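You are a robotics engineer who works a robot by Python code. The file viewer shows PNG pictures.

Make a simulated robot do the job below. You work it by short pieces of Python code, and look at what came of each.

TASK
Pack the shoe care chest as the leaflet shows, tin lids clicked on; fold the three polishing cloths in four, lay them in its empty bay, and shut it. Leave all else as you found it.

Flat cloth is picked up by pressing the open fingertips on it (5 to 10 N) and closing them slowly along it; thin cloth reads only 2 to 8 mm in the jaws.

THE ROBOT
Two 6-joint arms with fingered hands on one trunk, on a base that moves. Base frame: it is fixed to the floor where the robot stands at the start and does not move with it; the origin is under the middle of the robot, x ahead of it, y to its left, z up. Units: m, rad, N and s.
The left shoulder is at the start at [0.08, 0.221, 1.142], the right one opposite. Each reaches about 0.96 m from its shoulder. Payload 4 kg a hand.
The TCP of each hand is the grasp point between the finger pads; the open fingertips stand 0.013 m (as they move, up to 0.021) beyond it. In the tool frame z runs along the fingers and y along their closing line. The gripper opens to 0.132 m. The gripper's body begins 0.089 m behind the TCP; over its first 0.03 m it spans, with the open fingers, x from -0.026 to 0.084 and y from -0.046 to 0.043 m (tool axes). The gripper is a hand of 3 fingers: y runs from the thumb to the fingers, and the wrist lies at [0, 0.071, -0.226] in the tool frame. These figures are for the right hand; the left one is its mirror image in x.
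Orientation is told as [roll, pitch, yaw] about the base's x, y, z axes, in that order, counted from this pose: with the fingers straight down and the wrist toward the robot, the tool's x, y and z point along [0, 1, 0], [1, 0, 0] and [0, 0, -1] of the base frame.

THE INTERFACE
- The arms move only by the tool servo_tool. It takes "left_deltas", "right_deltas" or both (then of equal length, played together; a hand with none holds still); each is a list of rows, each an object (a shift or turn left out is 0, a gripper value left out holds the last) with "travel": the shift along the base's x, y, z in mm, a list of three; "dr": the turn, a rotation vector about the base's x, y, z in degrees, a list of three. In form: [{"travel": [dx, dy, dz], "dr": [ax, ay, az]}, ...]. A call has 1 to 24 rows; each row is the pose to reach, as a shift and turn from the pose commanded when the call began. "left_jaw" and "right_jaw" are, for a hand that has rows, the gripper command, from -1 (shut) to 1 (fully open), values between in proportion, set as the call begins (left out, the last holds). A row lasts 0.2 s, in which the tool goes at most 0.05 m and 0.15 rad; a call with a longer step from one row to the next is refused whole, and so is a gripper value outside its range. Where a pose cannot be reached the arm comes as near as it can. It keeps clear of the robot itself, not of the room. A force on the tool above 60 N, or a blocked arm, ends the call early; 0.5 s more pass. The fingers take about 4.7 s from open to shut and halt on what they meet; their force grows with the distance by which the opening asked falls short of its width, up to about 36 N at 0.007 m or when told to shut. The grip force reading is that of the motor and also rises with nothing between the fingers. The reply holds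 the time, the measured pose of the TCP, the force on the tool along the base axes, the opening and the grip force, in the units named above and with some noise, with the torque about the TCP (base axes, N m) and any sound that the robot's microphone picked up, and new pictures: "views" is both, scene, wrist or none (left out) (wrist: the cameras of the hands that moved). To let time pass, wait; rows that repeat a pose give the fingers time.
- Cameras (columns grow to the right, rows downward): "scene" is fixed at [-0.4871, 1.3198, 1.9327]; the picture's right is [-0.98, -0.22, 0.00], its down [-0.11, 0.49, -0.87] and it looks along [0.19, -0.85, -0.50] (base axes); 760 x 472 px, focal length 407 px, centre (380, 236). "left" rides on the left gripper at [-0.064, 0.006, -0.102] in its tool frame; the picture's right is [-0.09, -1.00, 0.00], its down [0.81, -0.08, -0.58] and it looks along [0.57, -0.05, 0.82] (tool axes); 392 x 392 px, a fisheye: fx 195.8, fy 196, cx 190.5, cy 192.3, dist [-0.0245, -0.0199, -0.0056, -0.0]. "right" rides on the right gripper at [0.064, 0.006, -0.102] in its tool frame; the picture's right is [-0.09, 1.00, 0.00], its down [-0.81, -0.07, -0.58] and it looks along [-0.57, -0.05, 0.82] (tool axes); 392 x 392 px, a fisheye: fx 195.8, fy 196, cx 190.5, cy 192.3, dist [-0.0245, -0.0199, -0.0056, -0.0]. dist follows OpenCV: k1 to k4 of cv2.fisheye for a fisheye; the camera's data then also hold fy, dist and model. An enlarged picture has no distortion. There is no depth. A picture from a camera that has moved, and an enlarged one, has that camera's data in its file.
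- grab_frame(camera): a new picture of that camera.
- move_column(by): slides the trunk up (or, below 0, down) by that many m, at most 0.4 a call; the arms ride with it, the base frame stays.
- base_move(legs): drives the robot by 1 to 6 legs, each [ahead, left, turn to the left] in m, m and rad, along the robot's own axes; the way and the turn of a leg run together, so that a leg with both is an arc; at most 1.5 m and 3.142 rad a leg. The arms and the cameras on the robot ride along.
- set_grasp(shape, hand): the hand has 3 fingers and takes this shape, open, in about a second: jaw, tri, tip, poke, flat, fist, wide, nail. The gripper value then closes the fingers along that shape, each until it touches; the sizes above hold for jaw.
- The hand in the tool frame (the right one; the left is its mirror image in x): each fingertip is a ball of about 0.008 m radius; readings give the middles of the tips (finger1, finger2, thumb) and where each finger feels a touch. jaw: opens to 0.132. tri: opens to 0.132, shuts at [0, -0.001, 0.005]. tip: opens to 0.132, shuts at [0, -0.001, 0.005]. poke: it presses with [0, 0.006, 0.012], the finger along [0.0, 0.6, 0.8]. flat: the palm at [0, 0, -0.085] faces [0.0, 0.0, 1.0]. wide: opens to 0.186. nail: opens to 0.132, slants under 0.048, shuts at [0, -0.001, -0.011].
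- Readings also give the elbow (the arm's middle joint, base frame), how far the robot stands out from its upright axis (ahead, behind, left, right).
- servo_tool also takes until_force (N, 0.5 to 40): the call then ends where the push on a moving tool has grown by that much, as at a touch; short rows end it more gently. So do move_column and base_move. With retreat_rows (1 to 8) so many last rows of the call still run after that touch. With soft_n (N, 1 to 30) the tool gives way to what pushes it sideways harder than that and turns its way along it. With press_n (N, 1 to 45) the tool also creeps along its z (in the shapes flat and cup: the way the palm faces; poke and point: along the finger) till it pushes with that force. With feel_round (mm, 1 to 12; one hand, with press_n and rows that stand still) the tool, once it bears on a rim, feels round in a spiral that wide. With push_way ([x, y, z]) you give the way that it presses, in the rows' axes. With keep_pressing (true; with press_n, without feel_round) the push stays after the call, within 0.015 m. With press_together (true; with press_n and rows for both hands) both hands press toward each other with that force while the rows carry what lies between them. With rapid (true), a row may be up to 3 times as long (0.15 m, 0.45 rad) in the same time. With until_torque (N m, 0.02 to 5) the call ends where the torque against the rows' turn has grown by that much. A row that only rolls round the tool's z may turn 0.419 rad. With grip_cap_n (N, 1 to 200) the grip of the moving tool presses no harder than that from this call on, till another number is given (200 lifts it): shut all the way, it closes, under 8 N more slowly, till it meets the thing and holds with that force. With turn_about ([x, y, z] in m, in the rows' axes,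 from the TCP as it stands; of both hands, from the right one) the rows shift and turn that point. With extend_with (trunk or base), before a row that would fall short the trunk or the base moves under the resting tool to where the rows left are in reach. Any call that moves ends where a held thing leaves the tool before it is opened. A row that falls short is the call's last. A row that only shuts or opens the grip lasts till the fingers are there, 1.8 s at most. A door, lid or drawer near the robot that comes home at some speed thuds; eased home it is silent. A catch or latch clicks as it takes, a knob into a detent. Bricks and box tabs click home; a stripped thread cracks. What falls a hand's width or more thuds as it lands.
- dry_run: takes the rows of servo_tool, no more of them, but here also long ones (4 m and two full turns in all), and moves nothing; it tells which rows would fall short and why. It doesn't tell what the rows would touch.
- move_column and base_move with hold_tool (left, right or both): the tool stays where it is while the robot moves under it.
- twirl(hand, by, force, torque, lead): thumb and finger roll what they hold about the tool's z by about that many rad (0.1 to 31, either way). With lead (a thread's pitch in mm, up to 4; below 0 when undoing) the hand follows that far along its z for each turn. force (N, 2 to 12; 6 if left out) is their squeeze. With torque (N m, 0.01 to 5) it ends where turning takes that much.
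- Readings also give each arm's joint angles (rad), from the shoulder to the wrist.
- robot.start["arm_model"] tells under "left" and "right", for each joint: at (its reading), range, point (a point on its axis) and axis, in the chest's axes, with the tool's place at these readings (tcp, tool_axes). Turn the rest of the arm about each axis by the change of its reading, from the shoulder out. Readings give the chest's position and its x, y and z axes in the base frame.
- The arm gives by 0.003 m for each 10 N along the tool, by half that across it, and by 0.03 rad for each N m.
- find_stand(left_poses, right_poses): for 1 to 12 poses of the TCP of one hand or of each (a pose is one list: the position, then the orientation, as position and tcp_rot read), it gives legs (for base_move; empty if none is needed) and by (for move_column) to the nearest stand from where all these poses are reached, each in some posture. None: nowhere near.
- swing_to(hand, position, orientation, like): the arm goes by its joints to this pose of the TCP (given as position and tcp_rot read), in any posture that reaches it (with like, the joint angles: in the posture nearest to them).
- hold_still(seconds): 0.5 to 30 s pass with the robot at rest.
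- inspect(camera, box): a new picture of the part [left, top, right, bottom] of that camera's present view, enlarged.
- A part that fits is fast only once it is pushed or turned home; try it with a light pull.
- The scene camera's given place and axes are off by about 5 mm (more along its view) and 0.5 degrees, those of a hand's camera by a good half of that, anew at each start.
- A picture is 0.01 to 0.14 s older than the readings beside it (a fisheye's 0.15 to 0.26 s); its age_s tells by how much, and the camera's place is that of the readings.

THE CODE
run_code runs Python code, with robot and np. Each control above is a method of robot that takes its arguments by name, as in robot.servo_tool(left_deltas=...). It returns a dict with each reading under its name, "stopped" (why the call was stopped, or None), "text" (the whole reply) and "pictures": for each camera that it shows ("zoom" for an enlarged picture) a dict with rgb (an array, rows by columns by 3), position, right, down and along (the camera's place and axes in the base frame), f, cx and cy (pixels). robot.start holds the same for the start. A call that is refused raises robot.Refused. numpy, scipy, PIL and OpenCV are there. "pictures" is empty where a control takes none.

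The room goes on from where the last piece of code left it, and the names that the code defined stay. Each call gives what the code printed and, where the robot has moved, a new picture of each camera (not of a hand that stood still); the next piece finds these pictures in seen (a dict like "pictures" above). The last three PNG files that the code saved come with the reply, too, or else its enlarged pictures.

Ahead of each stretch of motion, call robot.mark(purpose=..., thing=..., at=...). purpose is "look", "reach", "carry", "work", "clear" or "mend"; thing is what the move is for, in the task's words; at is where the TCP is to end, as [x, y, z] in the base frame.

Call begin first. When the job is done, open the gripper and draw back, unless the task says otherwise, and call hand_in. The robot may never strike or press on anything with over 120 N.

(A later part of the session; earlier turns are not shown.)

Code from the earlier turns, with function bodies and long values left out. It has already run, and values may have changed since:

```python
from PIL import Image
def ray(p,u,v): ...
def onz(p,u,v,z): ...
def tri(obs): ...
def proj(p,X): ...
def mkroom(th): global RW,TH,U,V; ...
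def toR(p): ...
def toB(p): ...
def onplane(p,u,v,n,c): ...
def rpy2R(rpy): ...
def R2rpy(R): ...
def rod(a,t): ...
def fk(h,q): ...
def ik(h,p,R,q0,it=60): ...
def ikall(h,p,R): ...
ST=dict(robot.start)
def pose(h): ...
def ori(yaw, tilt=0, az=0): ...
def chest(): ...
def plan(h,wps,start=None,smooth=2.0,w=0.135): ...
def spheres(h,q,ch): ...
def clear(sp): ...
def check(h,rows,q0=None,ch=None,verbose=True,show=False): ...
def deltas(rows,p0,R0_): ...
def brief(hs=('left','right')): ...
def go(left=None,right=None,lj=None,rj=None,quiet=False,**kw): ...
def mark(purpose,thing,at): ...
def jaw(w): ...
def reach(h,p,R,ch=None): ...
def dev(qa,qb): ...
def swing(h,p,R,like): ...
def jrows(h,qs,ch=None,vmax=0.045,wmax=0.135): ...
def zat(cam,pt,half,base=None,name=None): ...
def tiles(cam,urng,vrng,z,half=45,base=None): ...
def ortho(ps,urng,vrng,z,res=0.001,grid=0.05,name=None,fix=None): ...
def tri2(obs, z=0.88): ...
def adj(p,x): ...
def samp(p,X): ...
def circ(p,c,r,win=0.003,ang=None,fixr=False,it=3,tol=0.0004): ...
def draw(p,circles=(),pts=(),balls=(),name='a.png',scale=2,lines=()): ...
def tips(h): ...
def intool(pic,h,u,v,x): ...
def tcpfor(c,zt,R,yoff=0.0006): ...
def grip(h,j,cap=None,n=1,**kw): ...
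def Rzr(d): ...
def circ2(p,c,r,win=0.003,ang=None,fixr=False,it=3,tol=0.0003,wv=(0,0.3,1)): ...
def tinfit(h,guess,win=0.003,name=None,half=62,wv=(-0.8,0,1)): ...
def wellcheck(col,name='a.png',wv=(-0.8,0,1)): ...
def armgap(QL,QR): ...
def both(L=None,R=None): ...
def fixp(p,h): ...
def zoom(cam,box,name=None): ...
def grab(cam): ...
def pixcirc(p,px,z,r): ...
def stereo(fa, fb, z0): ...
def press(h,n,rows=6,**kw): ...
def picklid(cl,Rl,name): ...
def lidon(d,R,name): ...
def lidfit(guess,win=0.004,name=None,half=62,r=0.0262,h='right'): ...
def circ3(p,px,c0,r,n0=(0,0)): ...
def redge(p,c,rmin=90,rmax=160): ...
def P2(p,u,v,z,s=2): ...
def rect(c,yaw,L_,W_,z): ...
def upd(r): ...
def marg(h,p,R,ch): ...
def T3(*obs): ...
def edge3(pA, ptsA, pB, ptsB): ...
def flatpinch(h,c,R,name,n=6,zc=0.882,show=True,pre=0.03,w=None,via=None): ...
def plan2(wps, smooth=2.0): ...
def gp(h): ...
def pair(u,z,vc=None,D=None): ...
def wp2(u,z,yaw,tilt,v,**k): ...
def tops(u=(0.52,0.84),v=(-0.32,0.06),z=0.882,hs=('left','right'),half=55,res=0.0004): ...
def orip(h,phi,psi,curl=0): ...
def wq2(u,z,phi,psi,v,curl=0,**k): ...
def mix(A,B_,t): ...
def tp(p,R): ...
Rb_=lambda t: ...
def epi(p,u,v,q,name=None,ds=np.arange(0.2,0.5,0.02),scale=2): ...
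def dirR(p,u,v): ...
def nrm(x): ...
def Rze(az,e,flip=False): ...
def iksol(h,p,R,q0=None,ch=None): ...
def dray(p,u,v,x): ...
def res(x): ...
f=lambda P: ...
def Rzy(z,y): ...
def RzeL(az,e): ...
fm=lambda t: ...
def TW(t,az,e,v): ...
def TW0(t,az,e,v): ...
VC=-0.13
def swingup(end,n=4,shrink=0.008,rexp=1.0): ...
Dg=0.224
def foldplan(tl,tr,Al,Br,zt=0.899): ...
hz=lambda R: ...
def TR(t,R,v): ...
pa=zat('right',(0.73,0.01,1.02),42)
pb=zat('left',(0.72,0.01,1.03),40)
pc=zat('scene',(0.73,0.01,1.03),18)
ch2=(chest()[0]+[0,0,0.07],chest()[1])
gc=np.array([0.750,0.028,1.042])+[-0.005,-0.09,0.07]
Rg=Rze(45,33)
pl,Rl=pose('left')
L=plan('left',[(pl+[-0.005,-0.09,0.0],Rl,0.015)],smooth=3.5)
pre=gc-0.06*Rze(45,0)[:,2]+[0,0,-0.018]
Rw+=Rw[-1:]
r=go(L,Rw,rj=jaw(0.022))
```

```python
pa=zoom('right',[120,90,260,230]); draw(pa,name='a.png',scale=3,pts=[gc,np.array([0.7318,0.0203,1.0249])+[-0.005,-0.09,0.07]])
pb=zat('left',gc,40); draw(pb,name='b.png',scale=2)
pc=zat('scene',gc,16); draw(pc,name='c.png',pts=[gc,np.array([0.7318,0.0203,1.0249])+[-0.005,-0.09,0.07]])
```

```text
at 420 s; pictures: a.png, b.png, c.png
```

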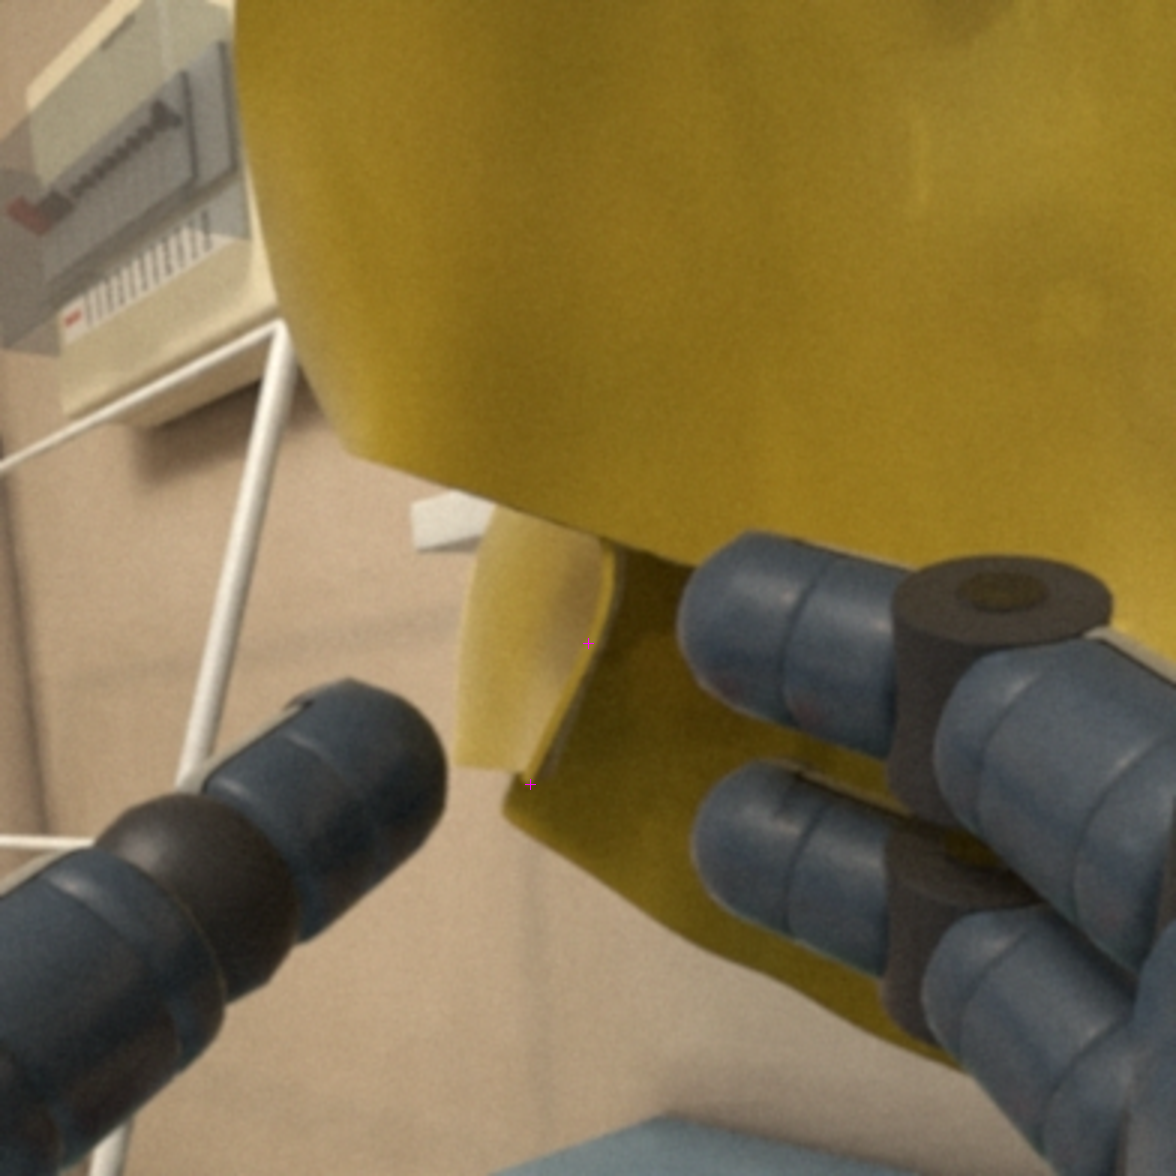

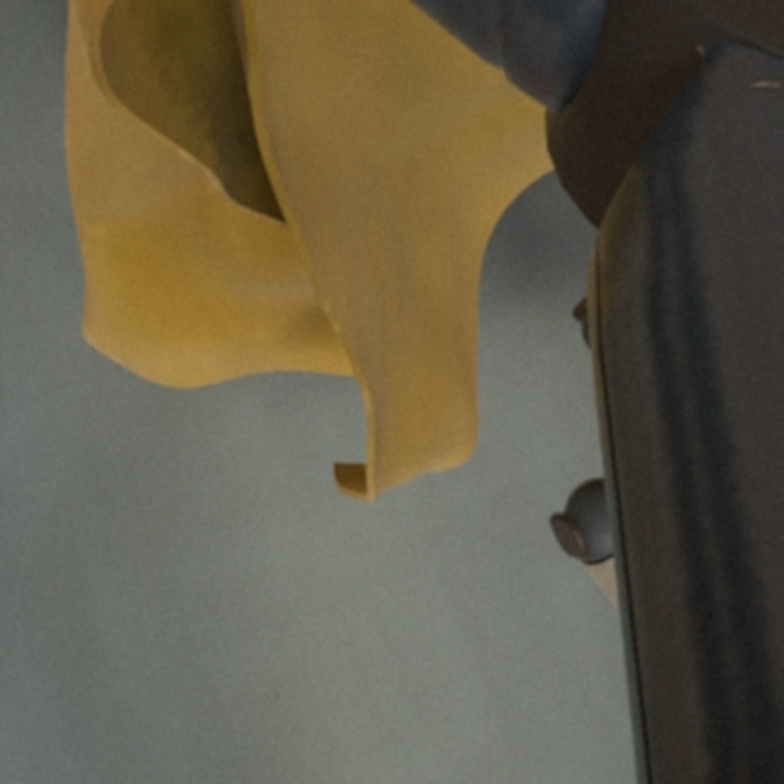

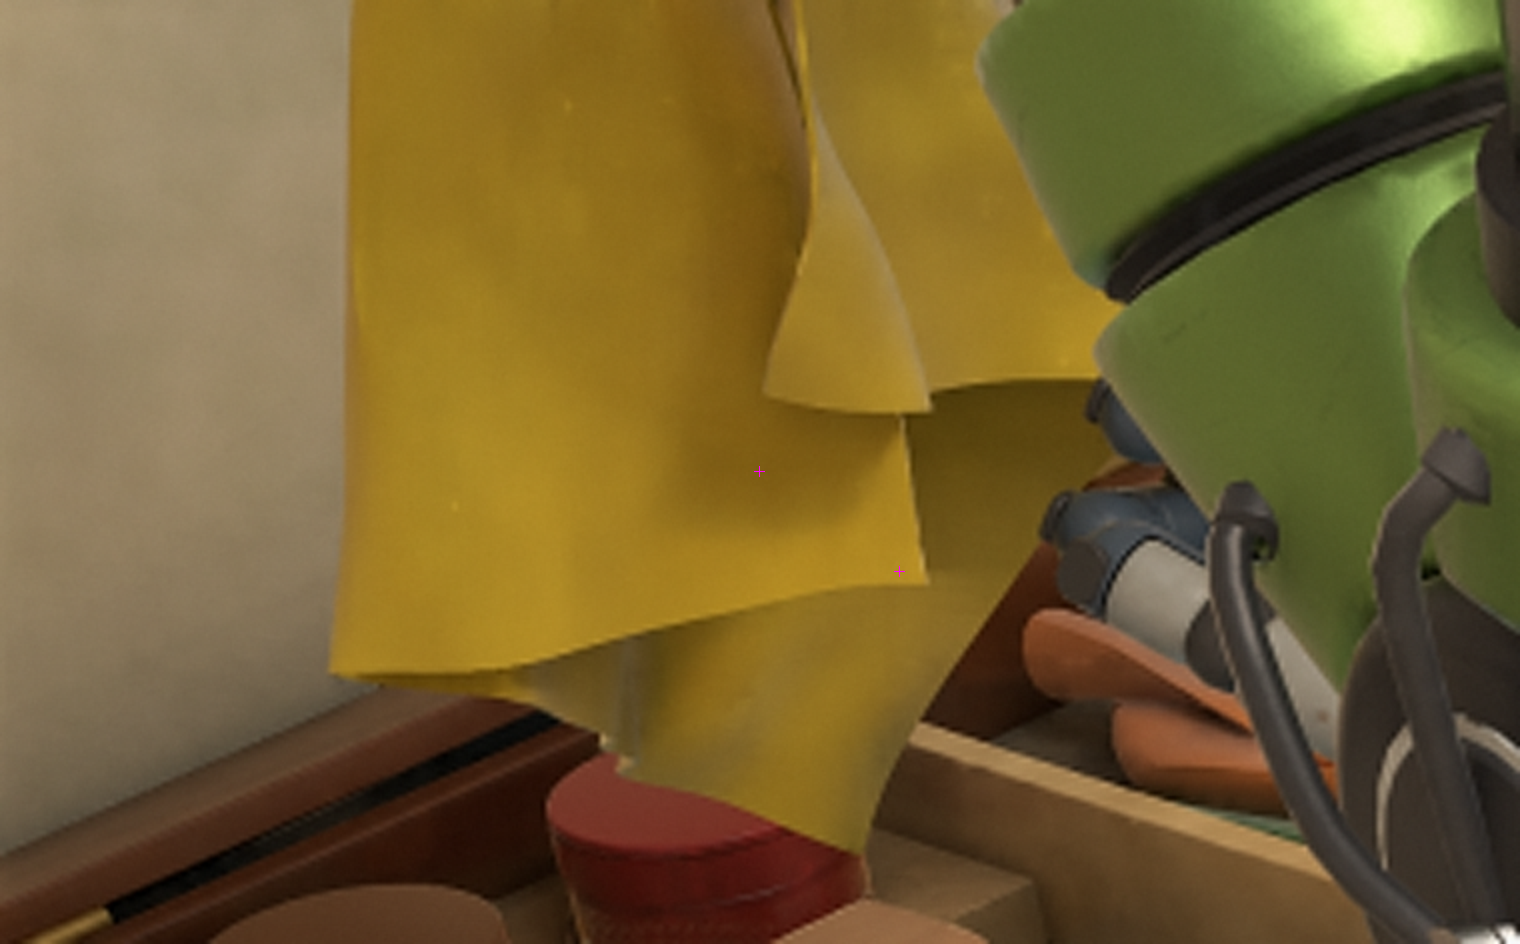

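```python
C,e=T3((pa,525/3,783/3),(pc,928/2,583/2));print(C,e)
print(T3((pa,605/3,545/3),(pc,902/2,418/2)),T3((pa,358/3,458/3),(pc,932/2,408/2)))
gc=C+[0.0175,0.0085,0.017];print(gc)
fw=Rze(45,0)[:,2];R1=Rze(45,30);Rg=Rze(45,34)
Rw=plan('right',[(gc-0.012*fw+[0,0,-0.02]-0.005*R1[:,2],R1,0.016),(gc+0.001*fw+[0,0,-0.012]-0.005*R1[:,2],Rze(45,32),0.01),(gc-0.005*Rg[:,2],Rg,0.008)],smooth=1.2);Rw+=Rw[-1:]
q,e,mm,Q=check('right',Rw);assert e<1e-3
mark('reach','yellow polishing cloth',gc)
r=go(None,Rw)
pa=zoom('right',[120,90,260,230]); draw(pa,name='a.png',scale=2)
pc=zat('scene',gc,14); draw(pc,name='c.png')
```

```text
[ 0.7235 -0.0719  1.094 ] [0.0013, 0.0013]
(array([ 0.7308, -0.0803,  1.1196]), [0.0022, 0.0022]) (array([ 0.7073, -0.0676,  1.1307]), [0.0016, 0.0016])
[ 0.741  -0.0634  1.111 ]
right rows 8 ikerr 0.0000 margin 0.36 (5, 6) dq 0.09 qend [-0.27  0.21  0.    0.69  2.08 -1.65 -1.12] [('wrist-table', 0.027, 2), ('hand-table', 0.074, 2), ('fore-table', 0.085, 3)]
["right joints allow a turn about the tool's z of: [0.349, -1.571]"]
right p [ 0.7387 -0.0667  1.1083] z [0.586 0.583 0.562] yaw -45.1 F [-6.4  0.3 -0.9] w 0.0232 g 0.2 q [-0.28  0.2   0.    0.71  2.08 -1.65 -1.11]
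at 423 s; pictures: scene, right, a.png, c.png
```

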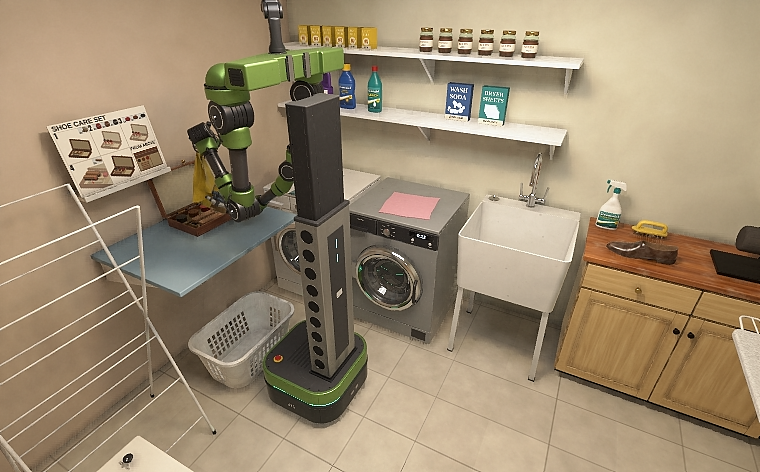

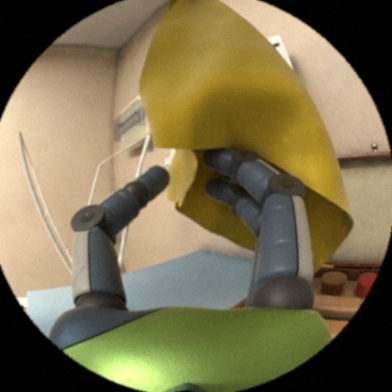

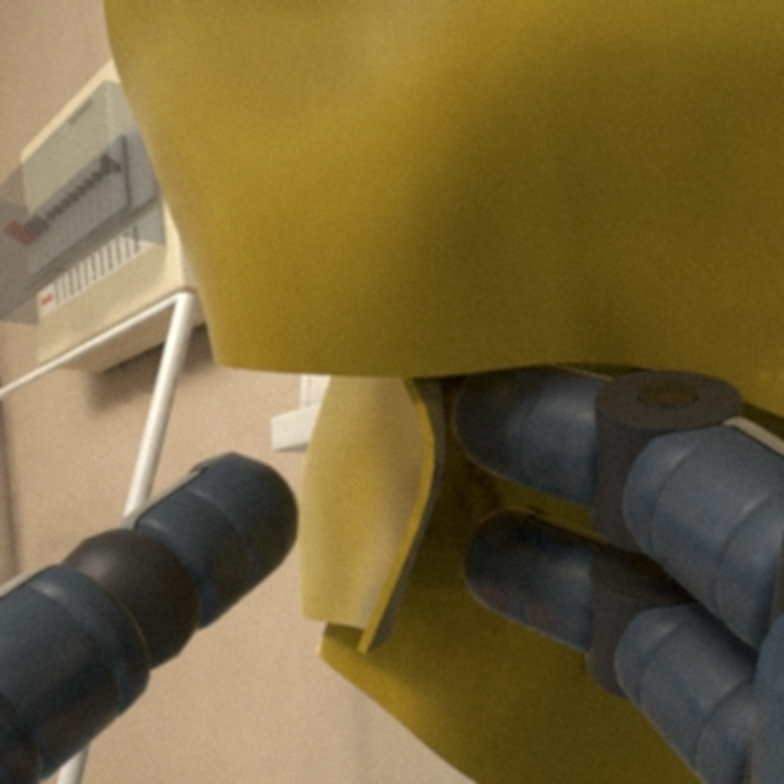

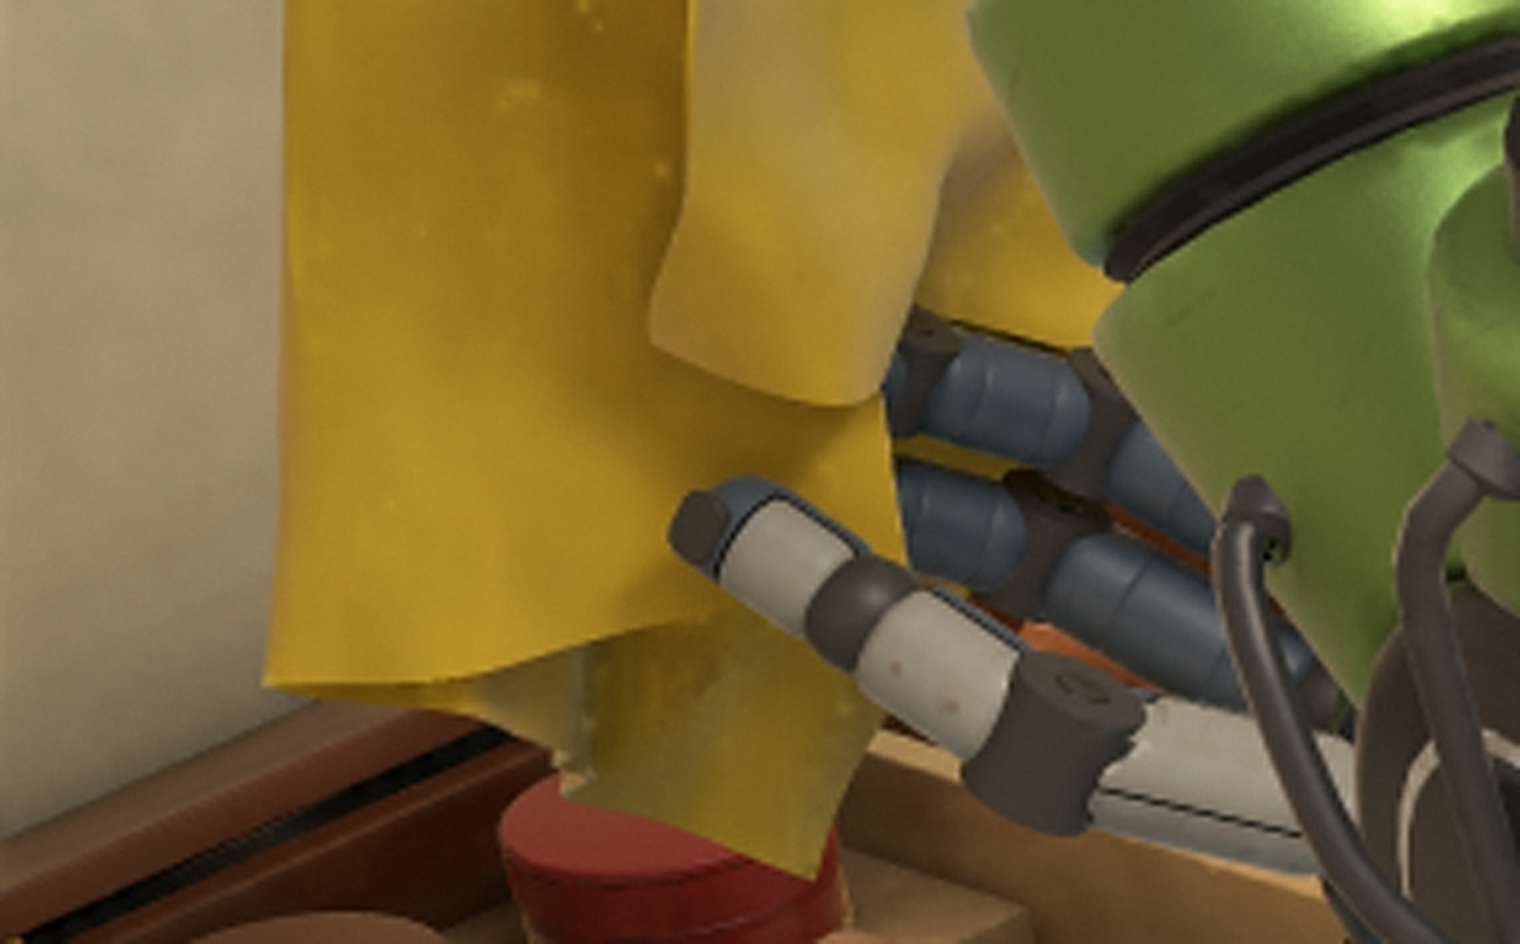

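```python
pr,Rr=pose('right')
Rw=plan('right',[(pr+0.006*fw,Rr,0.006)],smooth=1.0)
mark('work','yellow polishing cloth',Rw[-1][0])
r=go(None,Rw,quiet=True)
r=grip('right',-1,30,n=2)
pa=zoom('right',[120,110,260,250]); draw(pa,name='a.png',scale=2)
pc=zat('scene',gc,14); draw(pc,name='c.png')
pl,Rl=pose('left');pr,Rr=pose('right');print(np.linalg.norm(pl+Rl@[0.006,0.004,0.004]-pr-0.005*Rr[:,2]))
```

```text
["right joints allow a turn about the tool's z of: [0.175, -1.571]"]
None [] t 425.7 tips [[0.0117, 0.0007, 0.0048], [-0.0125, 0.0019, 0.0048], [0.0003, -0.0064, 0.0036]]
right p [ 0.7424 -0.0622  1.1087] z [0.585 0.584 0.562] yaw -45.0 F [-7.3 -0.1 -0.8] w 0.0 g 29.4 q [-0.29  0.22  0.    0.68  2.09 -1.64 -1.12]
0.23509420867026584
at 427 s; pictures: scene, right, a.png, c.png
```

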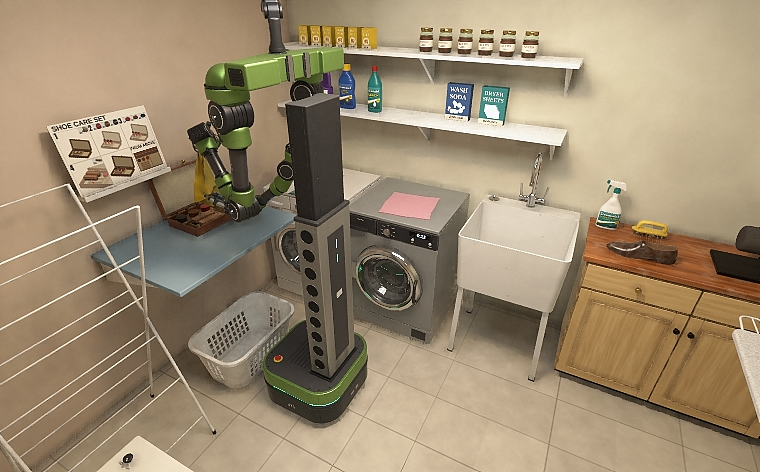

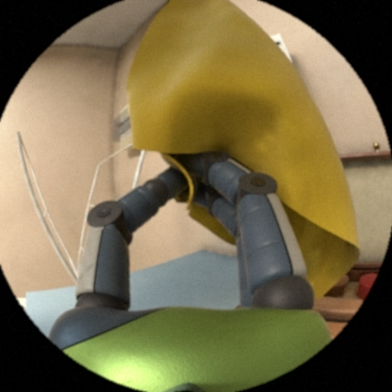

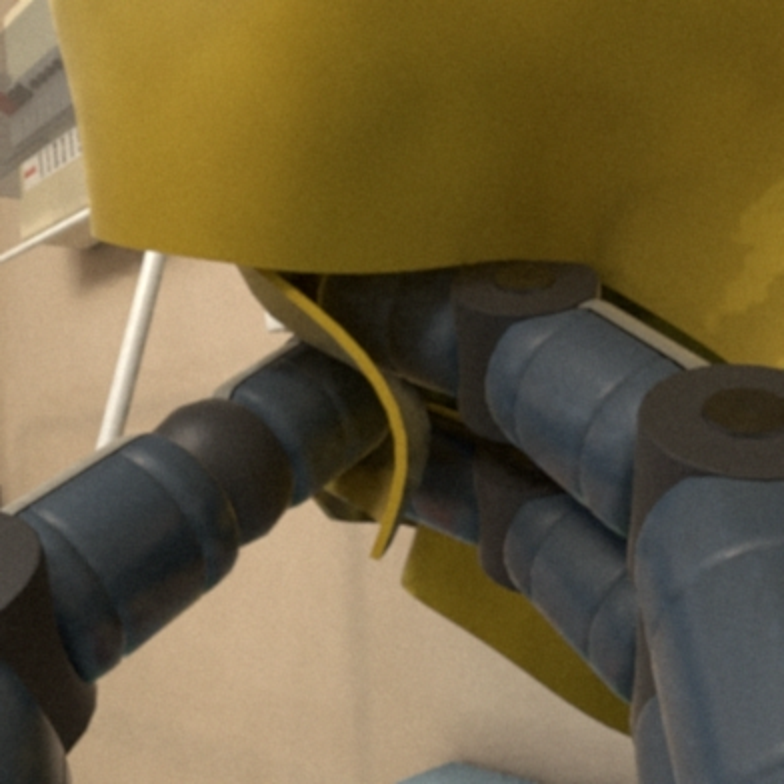

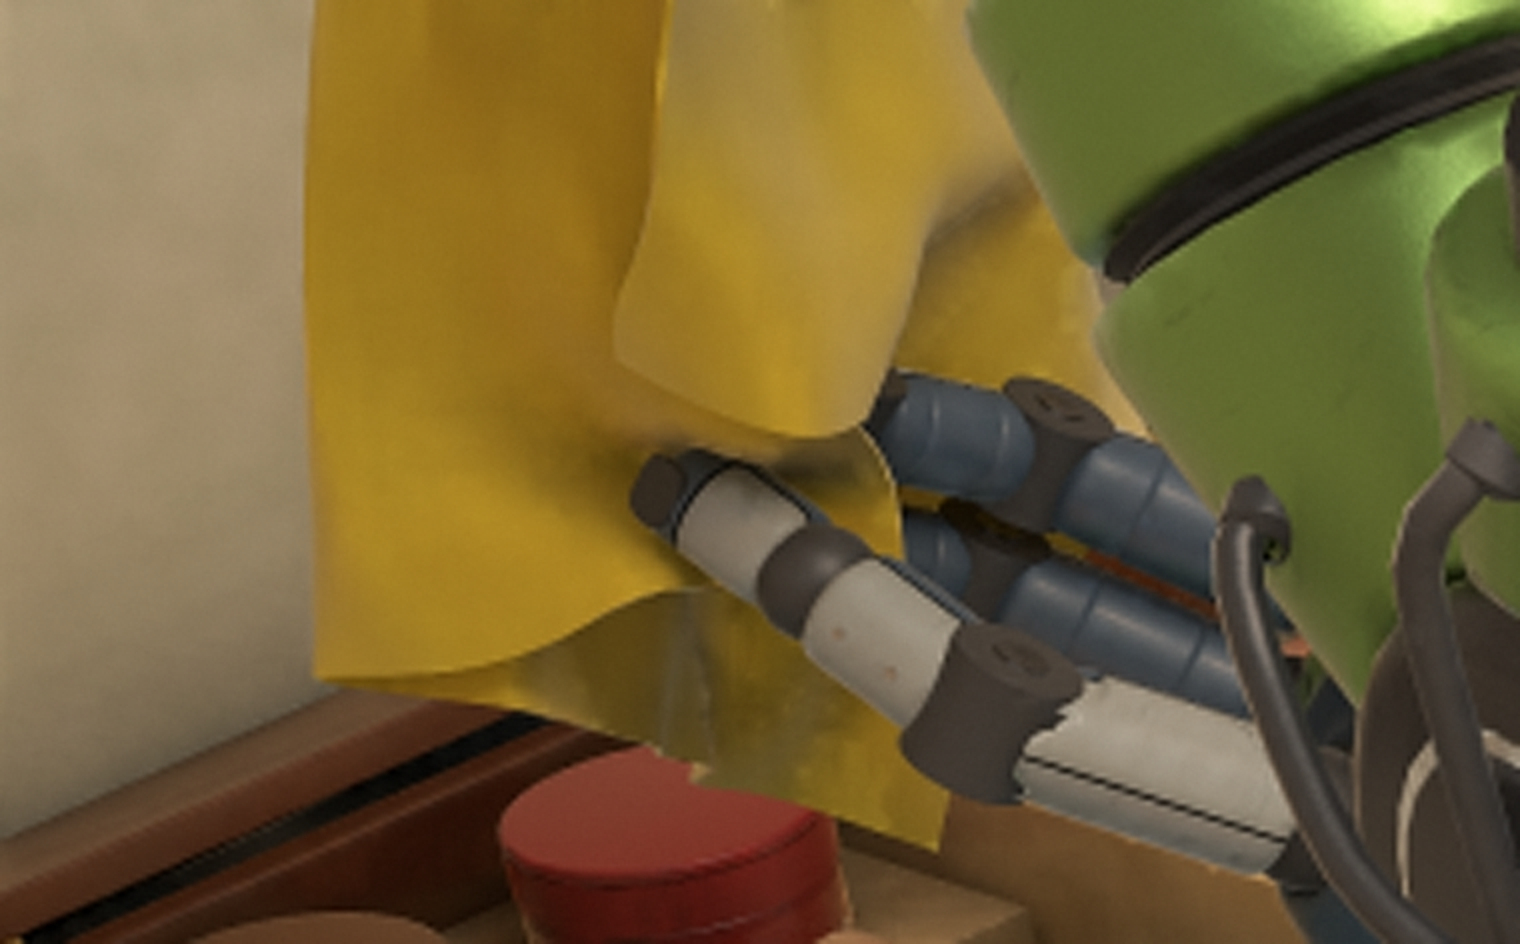

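```python
pl,Rl=pose('left');pr,Rr=pose('right');gl=pl+0.005*Rl[:,2];gr=pr+0.005*Rr[:,2];print(np.linalg.norm(gl-gr))
D0=np.linalg.norm(gl-gr)
def sw(gL,th_,az,D):
    t=np.radians(th_);a=np.radians(az);return np.array(gL)+D*np.array([np.sin(t)*np.cos(a),np.sin(t)*np.sin(a),-np.cos(t)])
RlE=orip('left',63,33);RrE=orip('right',63,33)
W=[]
for gL,th_,az,tl,Rr_ in [((0.785,-0.09,1.345),20,165,0.1,Rze(42,32)),((0.83,-0.085,1.325),43,180,0.25,Rze(38,28))]:
    A=mix(Rl,RlE,tl);g2=sw(gL,th_,az,D0-0.003);print(g2)
    W.append((np.array(gL)-0.005*A[:,2],A,g2-0.005*Rr_[:,2],Rr_,0.02))
L,Rw=plan2(W)
print([round(float(np.linalg.norm(a[0]+0.005*a[1][:,2]-b[0]-0.005*b[1][:,2])),3) for a,b in zip(L,Rw)])
both(L,Rw)
```

```text
0.2392293372884138
[ 0.707  -0.0691  1.123 ]
[ 0.6689 -0.085   1.1522]
[0.238, 0.234, 0.233, 0.232, 0.231, 0.235, 0.236]
left rows 7 ikerr 0.0000 margin 0.07 (3, 0) dq 0.08 qend [-0.14  0.17  0.    2.22  0.73 -1.73  0.72] [('hand-leaf', 0.257, 6), ('fore-rack2', 0.26, 6), ('fore-rack3', 0.26, 6)]
right rows 7 ikerr 0.0000 margin 0.37 (5, 0) dq 0.15 qend [-0.32 -0.22  0.    1.41  2.1  -1.32 -0.87] [('wrist-table', 0.034, 0), ('hand-table', 0.084, 0), ('fore-table', 0.091, 0)]
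arm gap 0.175 ('fing', 'fing', 4)
at 427 s; pictures: none, as the robot has not moved
```

```python
print(pose('left')); print(pose('right'))
print(len(L),len(Rw)); print(L[-1],Rw[-1])
import inspect as _i
```

```text
(array([ 0.7401, -0.0895,  1.3505]), array([[-0.2107,  0.4241,  0.8808],
       [ 0.4654,  0.8359, -0.2912],
       [-0.8597,  0.3485, -0.3734]]))
(array([ 0.7424, -0.0622,  1.1087]), array([[-0.3962,  0.7076,  0.5851],
       [-0.399 , -0.7067,  0.5843],
       [ 0.8269, -0.002 ,  0.5623]]))
7 7
(array([ 0.8257, -0.0832,  1.3268]), array([[-0.0432,  0.5021,  0.8637],
       [ 0.6424,  0.6761, -0.3609],
       [-0.7652,  0.5393, -0.3517]])) (array([ 0.6654, -0.0877,  1.1499]), array([[-0.3699,  0.6157,  0.6958],
       [-0.289 , -0.788 ,  0.5436],
       [ 0.8829, -0.    ,  0.4695]]))
at 427 s; pictures: none, as the robot has not moved
```

```python
zat('scene',np.array([0.74,-0.08,1.2]),60)
```

```text
at 428 s; pictures: 1398_zoom.png
```

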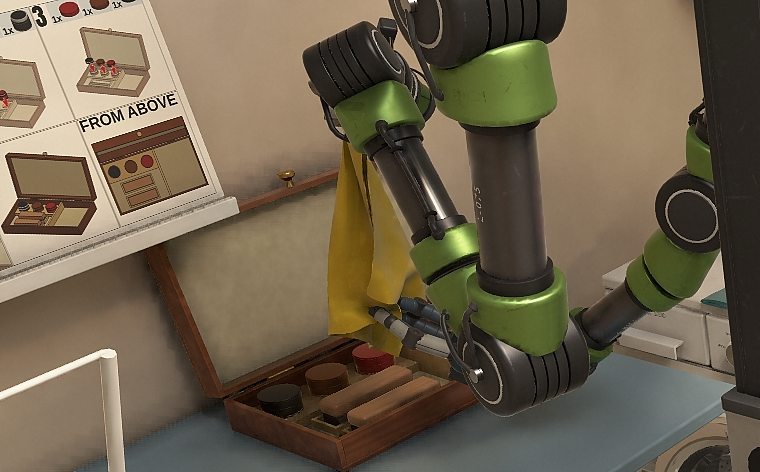

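```python
print(both(L,Rw))
mark('work','spread the yellow cloth',Rw[-1][0])
r=go(L+L[-1:],Rw+Rw[-1:])
```

```text
left rows 7 ikerr 0.0000 margin 0.07 (3, 0) dq 0.08 qend [-0.14  0.17  0.    2.22  0.73 -1.73  0.72] [('hand-leaf', 0.257, 6), ('fore-rack2', 0.26, 6), ('fore-rack3', 0.26, 6)]
right rows 7 ikerr 0.0000 margin 0.37 (5, 0) dq 0.15 qend [-0.32 -0.22  0.    1.41  2.1  -1.32 -0.87] [('wrist-table', 0.034, 0), ('hand-table', 0.084, 0), ('fore-table', 0.091, 0)]
arm gap 0.175 ('fing', 'fing', 4)
0.17522976266082657
["left joints allow a turn about the tool's z of: [3.665, -2.094]", "right joints allow a turn about the tool's z of: [1.222, -1.571]"]
left p [ 0.8253 -0.0839  1.3265] z [ 0.863 -0.36  -0.354] yaw 53.2 F [-1.4  0.6 -3.2] w 0.0 g 29.9 q [-0.14  0.17  0.    2.23  0.73 -1.74  0.73]
right p [ 0.6665 -0.0884  1.1499] z [0.699 0.545 0.464] yaw -52.1 F [-4.9  0.8  0.8] w 0.0 g 30.0 q [-0.32 -0.23  0.    1.42  2.1  -1.31 -0.86]
at 430 s; pictures: scene, right, left
```

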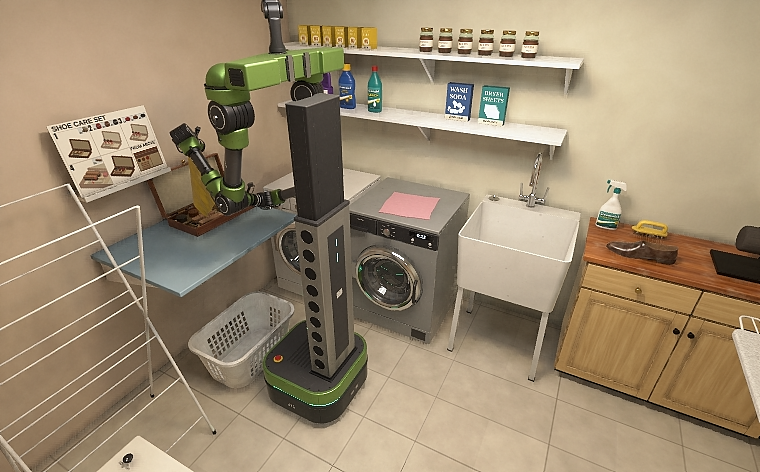

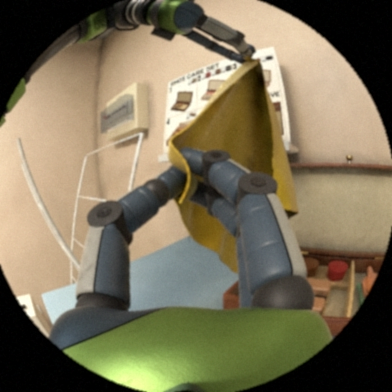

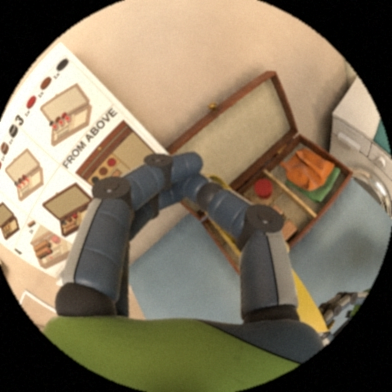

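```python
zoom('right',[130,30,330,290],'a.png')
zat('scene',np.array([0.78,-0.08,1.2]),50,name='b.png')
print(VC,Dg)
W=swingup(wq2(0.765,1.18,63,33,0.03))
L,Rw=plan2(W)
print(both(L,Rw))
for a,b in zip(L,Rw):
    gl=a[0]+0.005*a[1][:,2];gr=b[0]+0.005*b[1][:,2];print(gl,gr,round(np.linalg.norm(gl-gr),3))
```

```text
-0.13 0.224
left rows 14 ikerr 0.0000 margin 0.15 (5, 6) dq 0.10 qend [ 0.04 -0.11  0.    2.17  0.45 -1.74 -0.35] [('wrist-rack2', 0.211, 13), ('wrist-rack3', 0.211, 13), ('fore-rack2', 0.221, 10)]
right rows 14 ikerr 0.0000 margin 0.25 (5, 13) dq 0.17 qend [ 0.07 -0.11  0.    2.16  0.46 -1.75 -0.38] [('wrist-table', 0.098, 0), ('hand-table', 0.144, 0), ('fore-table', 0.147, 0)]
arm gap 0.172 ('fing', 'fing', 1)
0.17241525728254525
[ 0.8292 -0.0826  1.3225] [ 0.6712 -0.0908  1.1517] 0.233
[ 0.8281 -0.0751  1.3169] [ 0.6741 -0.1035  1.1505] 0.228
[ 0.8264 -0.064   1.3086] [ 0.6784 -0.1222  1.1487] 0.225
[ 0.8238 -0.0536  1.2993] [ 0.6836 -0.1402  1.1479] 0.224
[ 0.8201 -0.0456  1.2896] [ 0.6896 -0.1552  1.1486] 0.221
[ 0.8152 -0.0373  1.2779] [ 0.6971 -0.171   1.1502] 0.219
[ 0.8098 -0.0302  1.2655] [ 0.7052 -0.1859  1.1525] 0.219
[ 0.8038 -0.0254  1.2533] [ 0.7135 -0.1975  1.1556] 0.218
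[ 0.7967 -0.021   1.2391] [ 0.7232 -0.2096  1.1597] 0.217
[ 0.79   -0.0181  1.226 ] [ 0.7323 -0.2193  1.1637] 0.218
[ 0.7818 -0.0172  1.2107] [ 0.7431 -0.2279  1.1689] 0.218
[ 0.7732 -0.0176  1.195 ] [ 0.7543 -0.2351  1.1746] 0.219
[ 0.7674 -0.0179  1.1843] [ 0.7619 -0.24    1.1784] 0.222
[ 0.765 -0.018  1.18 ] [ 0.765 -0.242  1.18 ] 0.224
at 434 s; pictures: a.png, b.png
```

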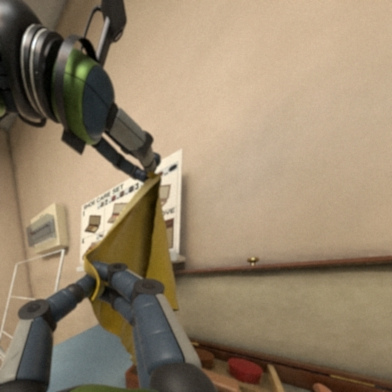

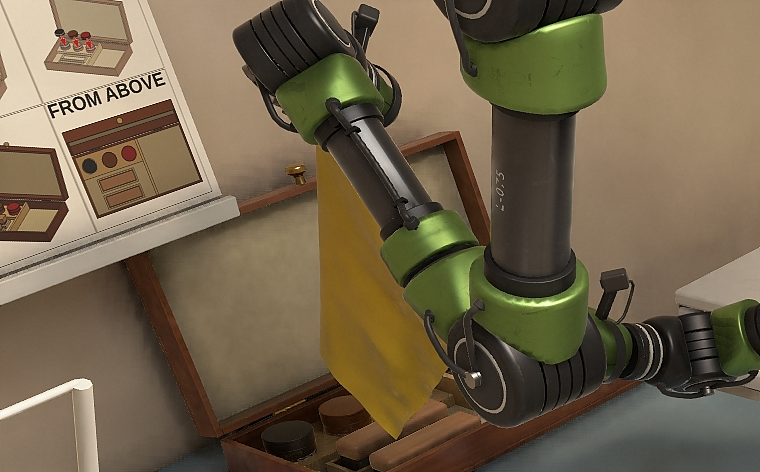

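```python
Dg=0.232
W=swingup(wq2(0.765,1.18,63,33,0.03))
L,Rw=plan2(W)
ql=check('left',L);qr=check('right',Rw);assert ql[1]<1e-3 and qr[1]<1e-3
mark('work','spread the yellow cloth',Rw[-1][0])
r=go(L,Rw)
```

```text
left rows 14 ikerr 0.0000 margin 0.15 (5, 6) dq 0.10 qend [ 0.05 -0.11  0.    2.17  0.45 -1.75 -0.36] [('wrist-rack2', 0.207, 13), ('wrist-rack3', 0.207, 13), ('fore-rack2', 0.219, 10)]
right rows 14 ikerr 0.0000 margin 0.25 (5, 13) dq 0.17 qend [ 0.08 -0.1   0.    2.16  0.46 -1.76 -0.39] [('wrist-table', 0.098, 0), ('hand-table', 0.144, 0), ('fore-table', 0.147, 0)]
["left joints allow a turn about the tool's z of: [2.269, -3.491]", "right joints allow a turn about the tool's z of: [3.491, -2.269]"]
left p [ 0.761  -0.0121  1.1819] z [ 0.746 -0.549 -0.376] yaw 0.5 F [ 0.6 -4.7 -0.7] w 0.0 g 30.1 q [ 0.06 -0.12  0.    2.17  0.46 -1.74 -0.37]
right p [ 0.7605 -0.2479  1.182 ] z [ 0.744  0.55  -0.38 ] yaw -0.4 F [-5.2  4.3 -1.1] w 0.0 g 29.8 q [ 0.08 -0.11  0.    2.17  0.47 -1.76 -0.39]
at 438 s; pictures: scene, right, left
```

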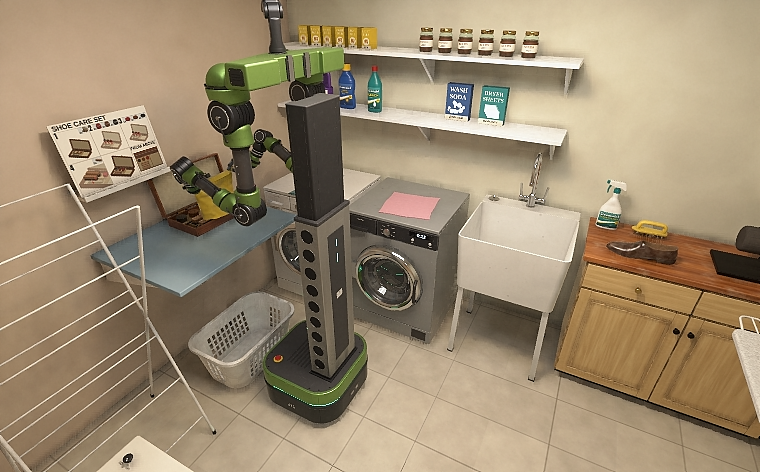

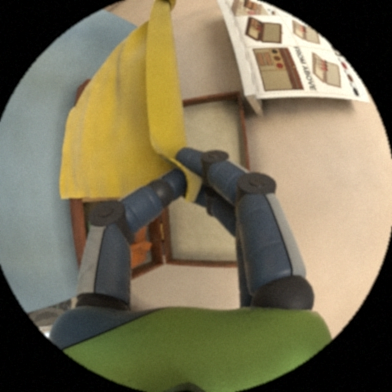

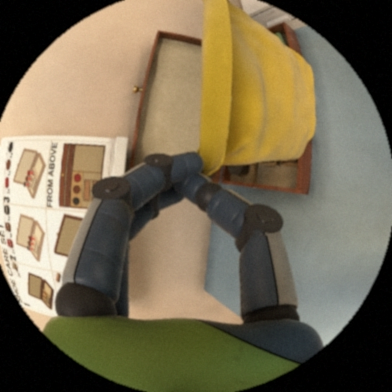

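```python
zoom('left',[130,0,330,220],'a.png')
zoom('right',[40,0,250,220],'b.png')
zat('scene',np.array([0.77,-0.13,1.05]),40,name='c.png')
brief(['left','right'])
```

```text
left p [ 0.761  -0.0121  1.1819] z [ 0.746 -0.549 -0.376] yaw 0.5 F [ 0.6 -4.7 -0.7] w 0.0 g 30.1 q [ 0.06 -0.12  0.    2.17  0.46 -1.74 -0.37]
right p [ 0.7605 -0.2479  1.182 ] z [ 0.744  0.55  -0.38 ] yaw -0.4 F [-5.2  4.3 -1.1] w 0.0 g 29.8 q [ 0.08 -0.11  0.    2.17  0.47 -1.76 -0.39]
at 439 s; pictures: a.png, b.png, c.png
```

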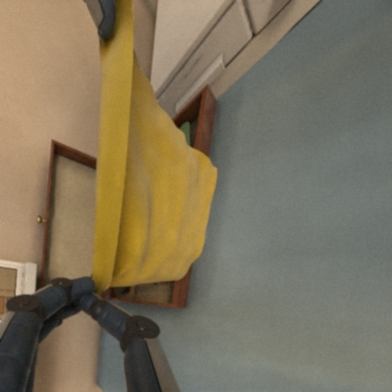

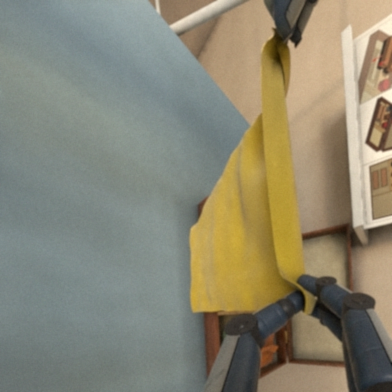

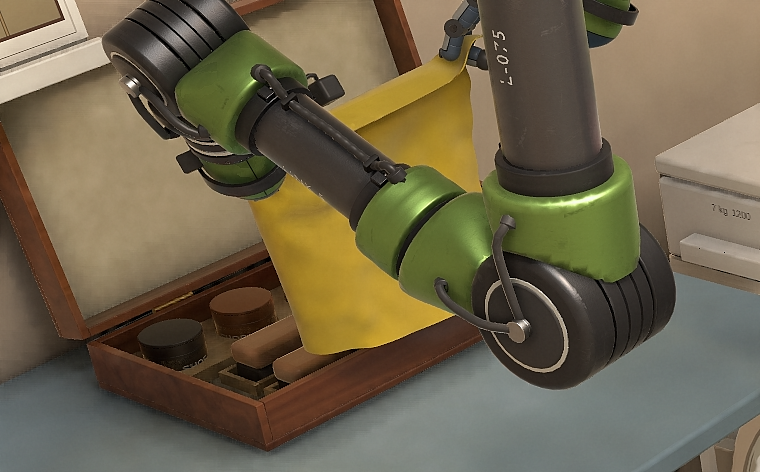

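```python
pa=zoom('left',[215,30,335,180],'a.png')
pb=zoom('right',[45,80,165,215],'b.png')
pc=zat('scene',np.array([0.77,-0.13,1.0]),28,name='c.png')
```

```text
at 439 s; pictures: a.png, b.png, c.png
```

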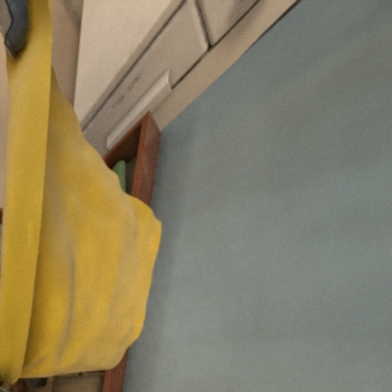

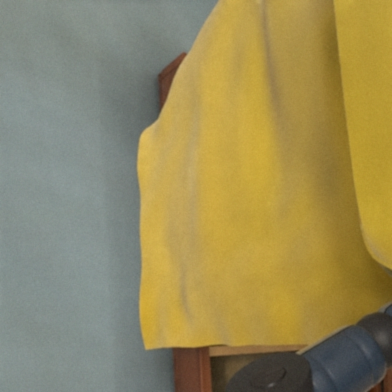

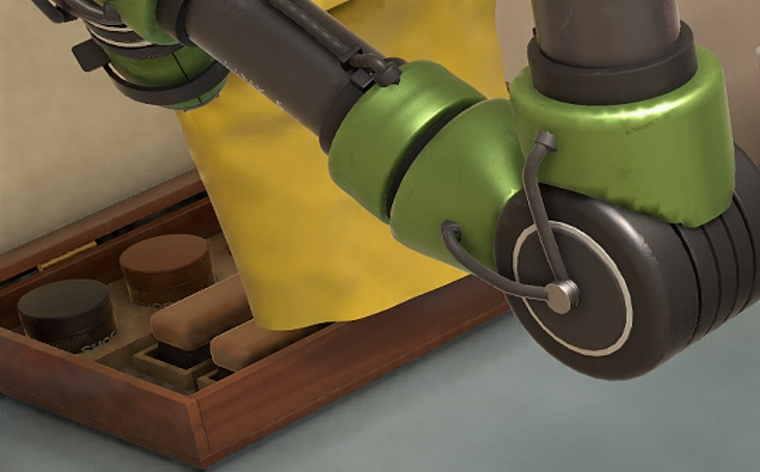

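```python
print('right hem corner',T3((pa,162,223),(pb,146,349)))
print('left hem bend',T3((pa,118,365),(pb,141,135)),T3((pa,118,365),(pc,270,330)),T3((pb,141,135),(pc,270,330)))
pl_=zoom('left',[170,120,300,200],'a.png')
pr_=zoom('right',[120,0,210,70],'b.png')
```

```text
right hem corner (array([ 0.7705, -0.2501,  0.9426]), [0.0, 0.0])
left hem bend (array([ 0.8071, -0.0801,  0.912 ]), [0.0124, 0.0124]) (array([ 0.8011, -0.0677,  0.9575]), [0.0038, 0.0038]) (array([ 0.8001, -0.0828,  0.9408]), [0.0204, 0.0204])
at 439 s; pictures: a.png, b.png
```

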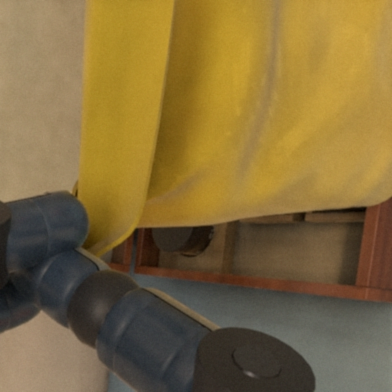

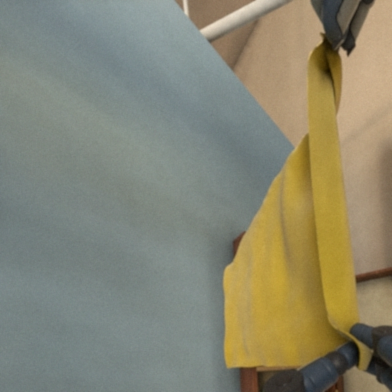

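```python
pr_=zat('right',pose('left')[0]+[0,-0.01,-0.01],30,name='a.png')
pl_=zoom('left',[165,125,245,205],'b.png')
for n in ('a.png','b.png'):
    I=Image.open(n);I.resize((784,784),Image.BICUBIC).save(n)
print(tips('left'),tips('right'));print(toR(pl_['position']),toR(pr_['position']))
print(pose('left')[1])
```

```text
[array([ 0.7574, -0.0241,  1.1843]), array([ 0.7745, -0.0047,  1.184 ]), array([ 0.7631, -0.0127,  1.182 ])] [array([ 0.7596, -0.2347,  1.1841]), array([ 0.7711, -0.2557,  1.1787]), array([ 0.7604, -0.2474,  1.1786])]
[ 0.6575 -0.01    1.2416] [ 0.6523 -0.2505  1.2464]
[[ 0.4884  0.4527  0.746 ]
 [ 0.8355  0.0042 -0.5495]
 [-0.2519  0.8917 -0.3762]]
at 439 s; pictures: a.png, b.png
```

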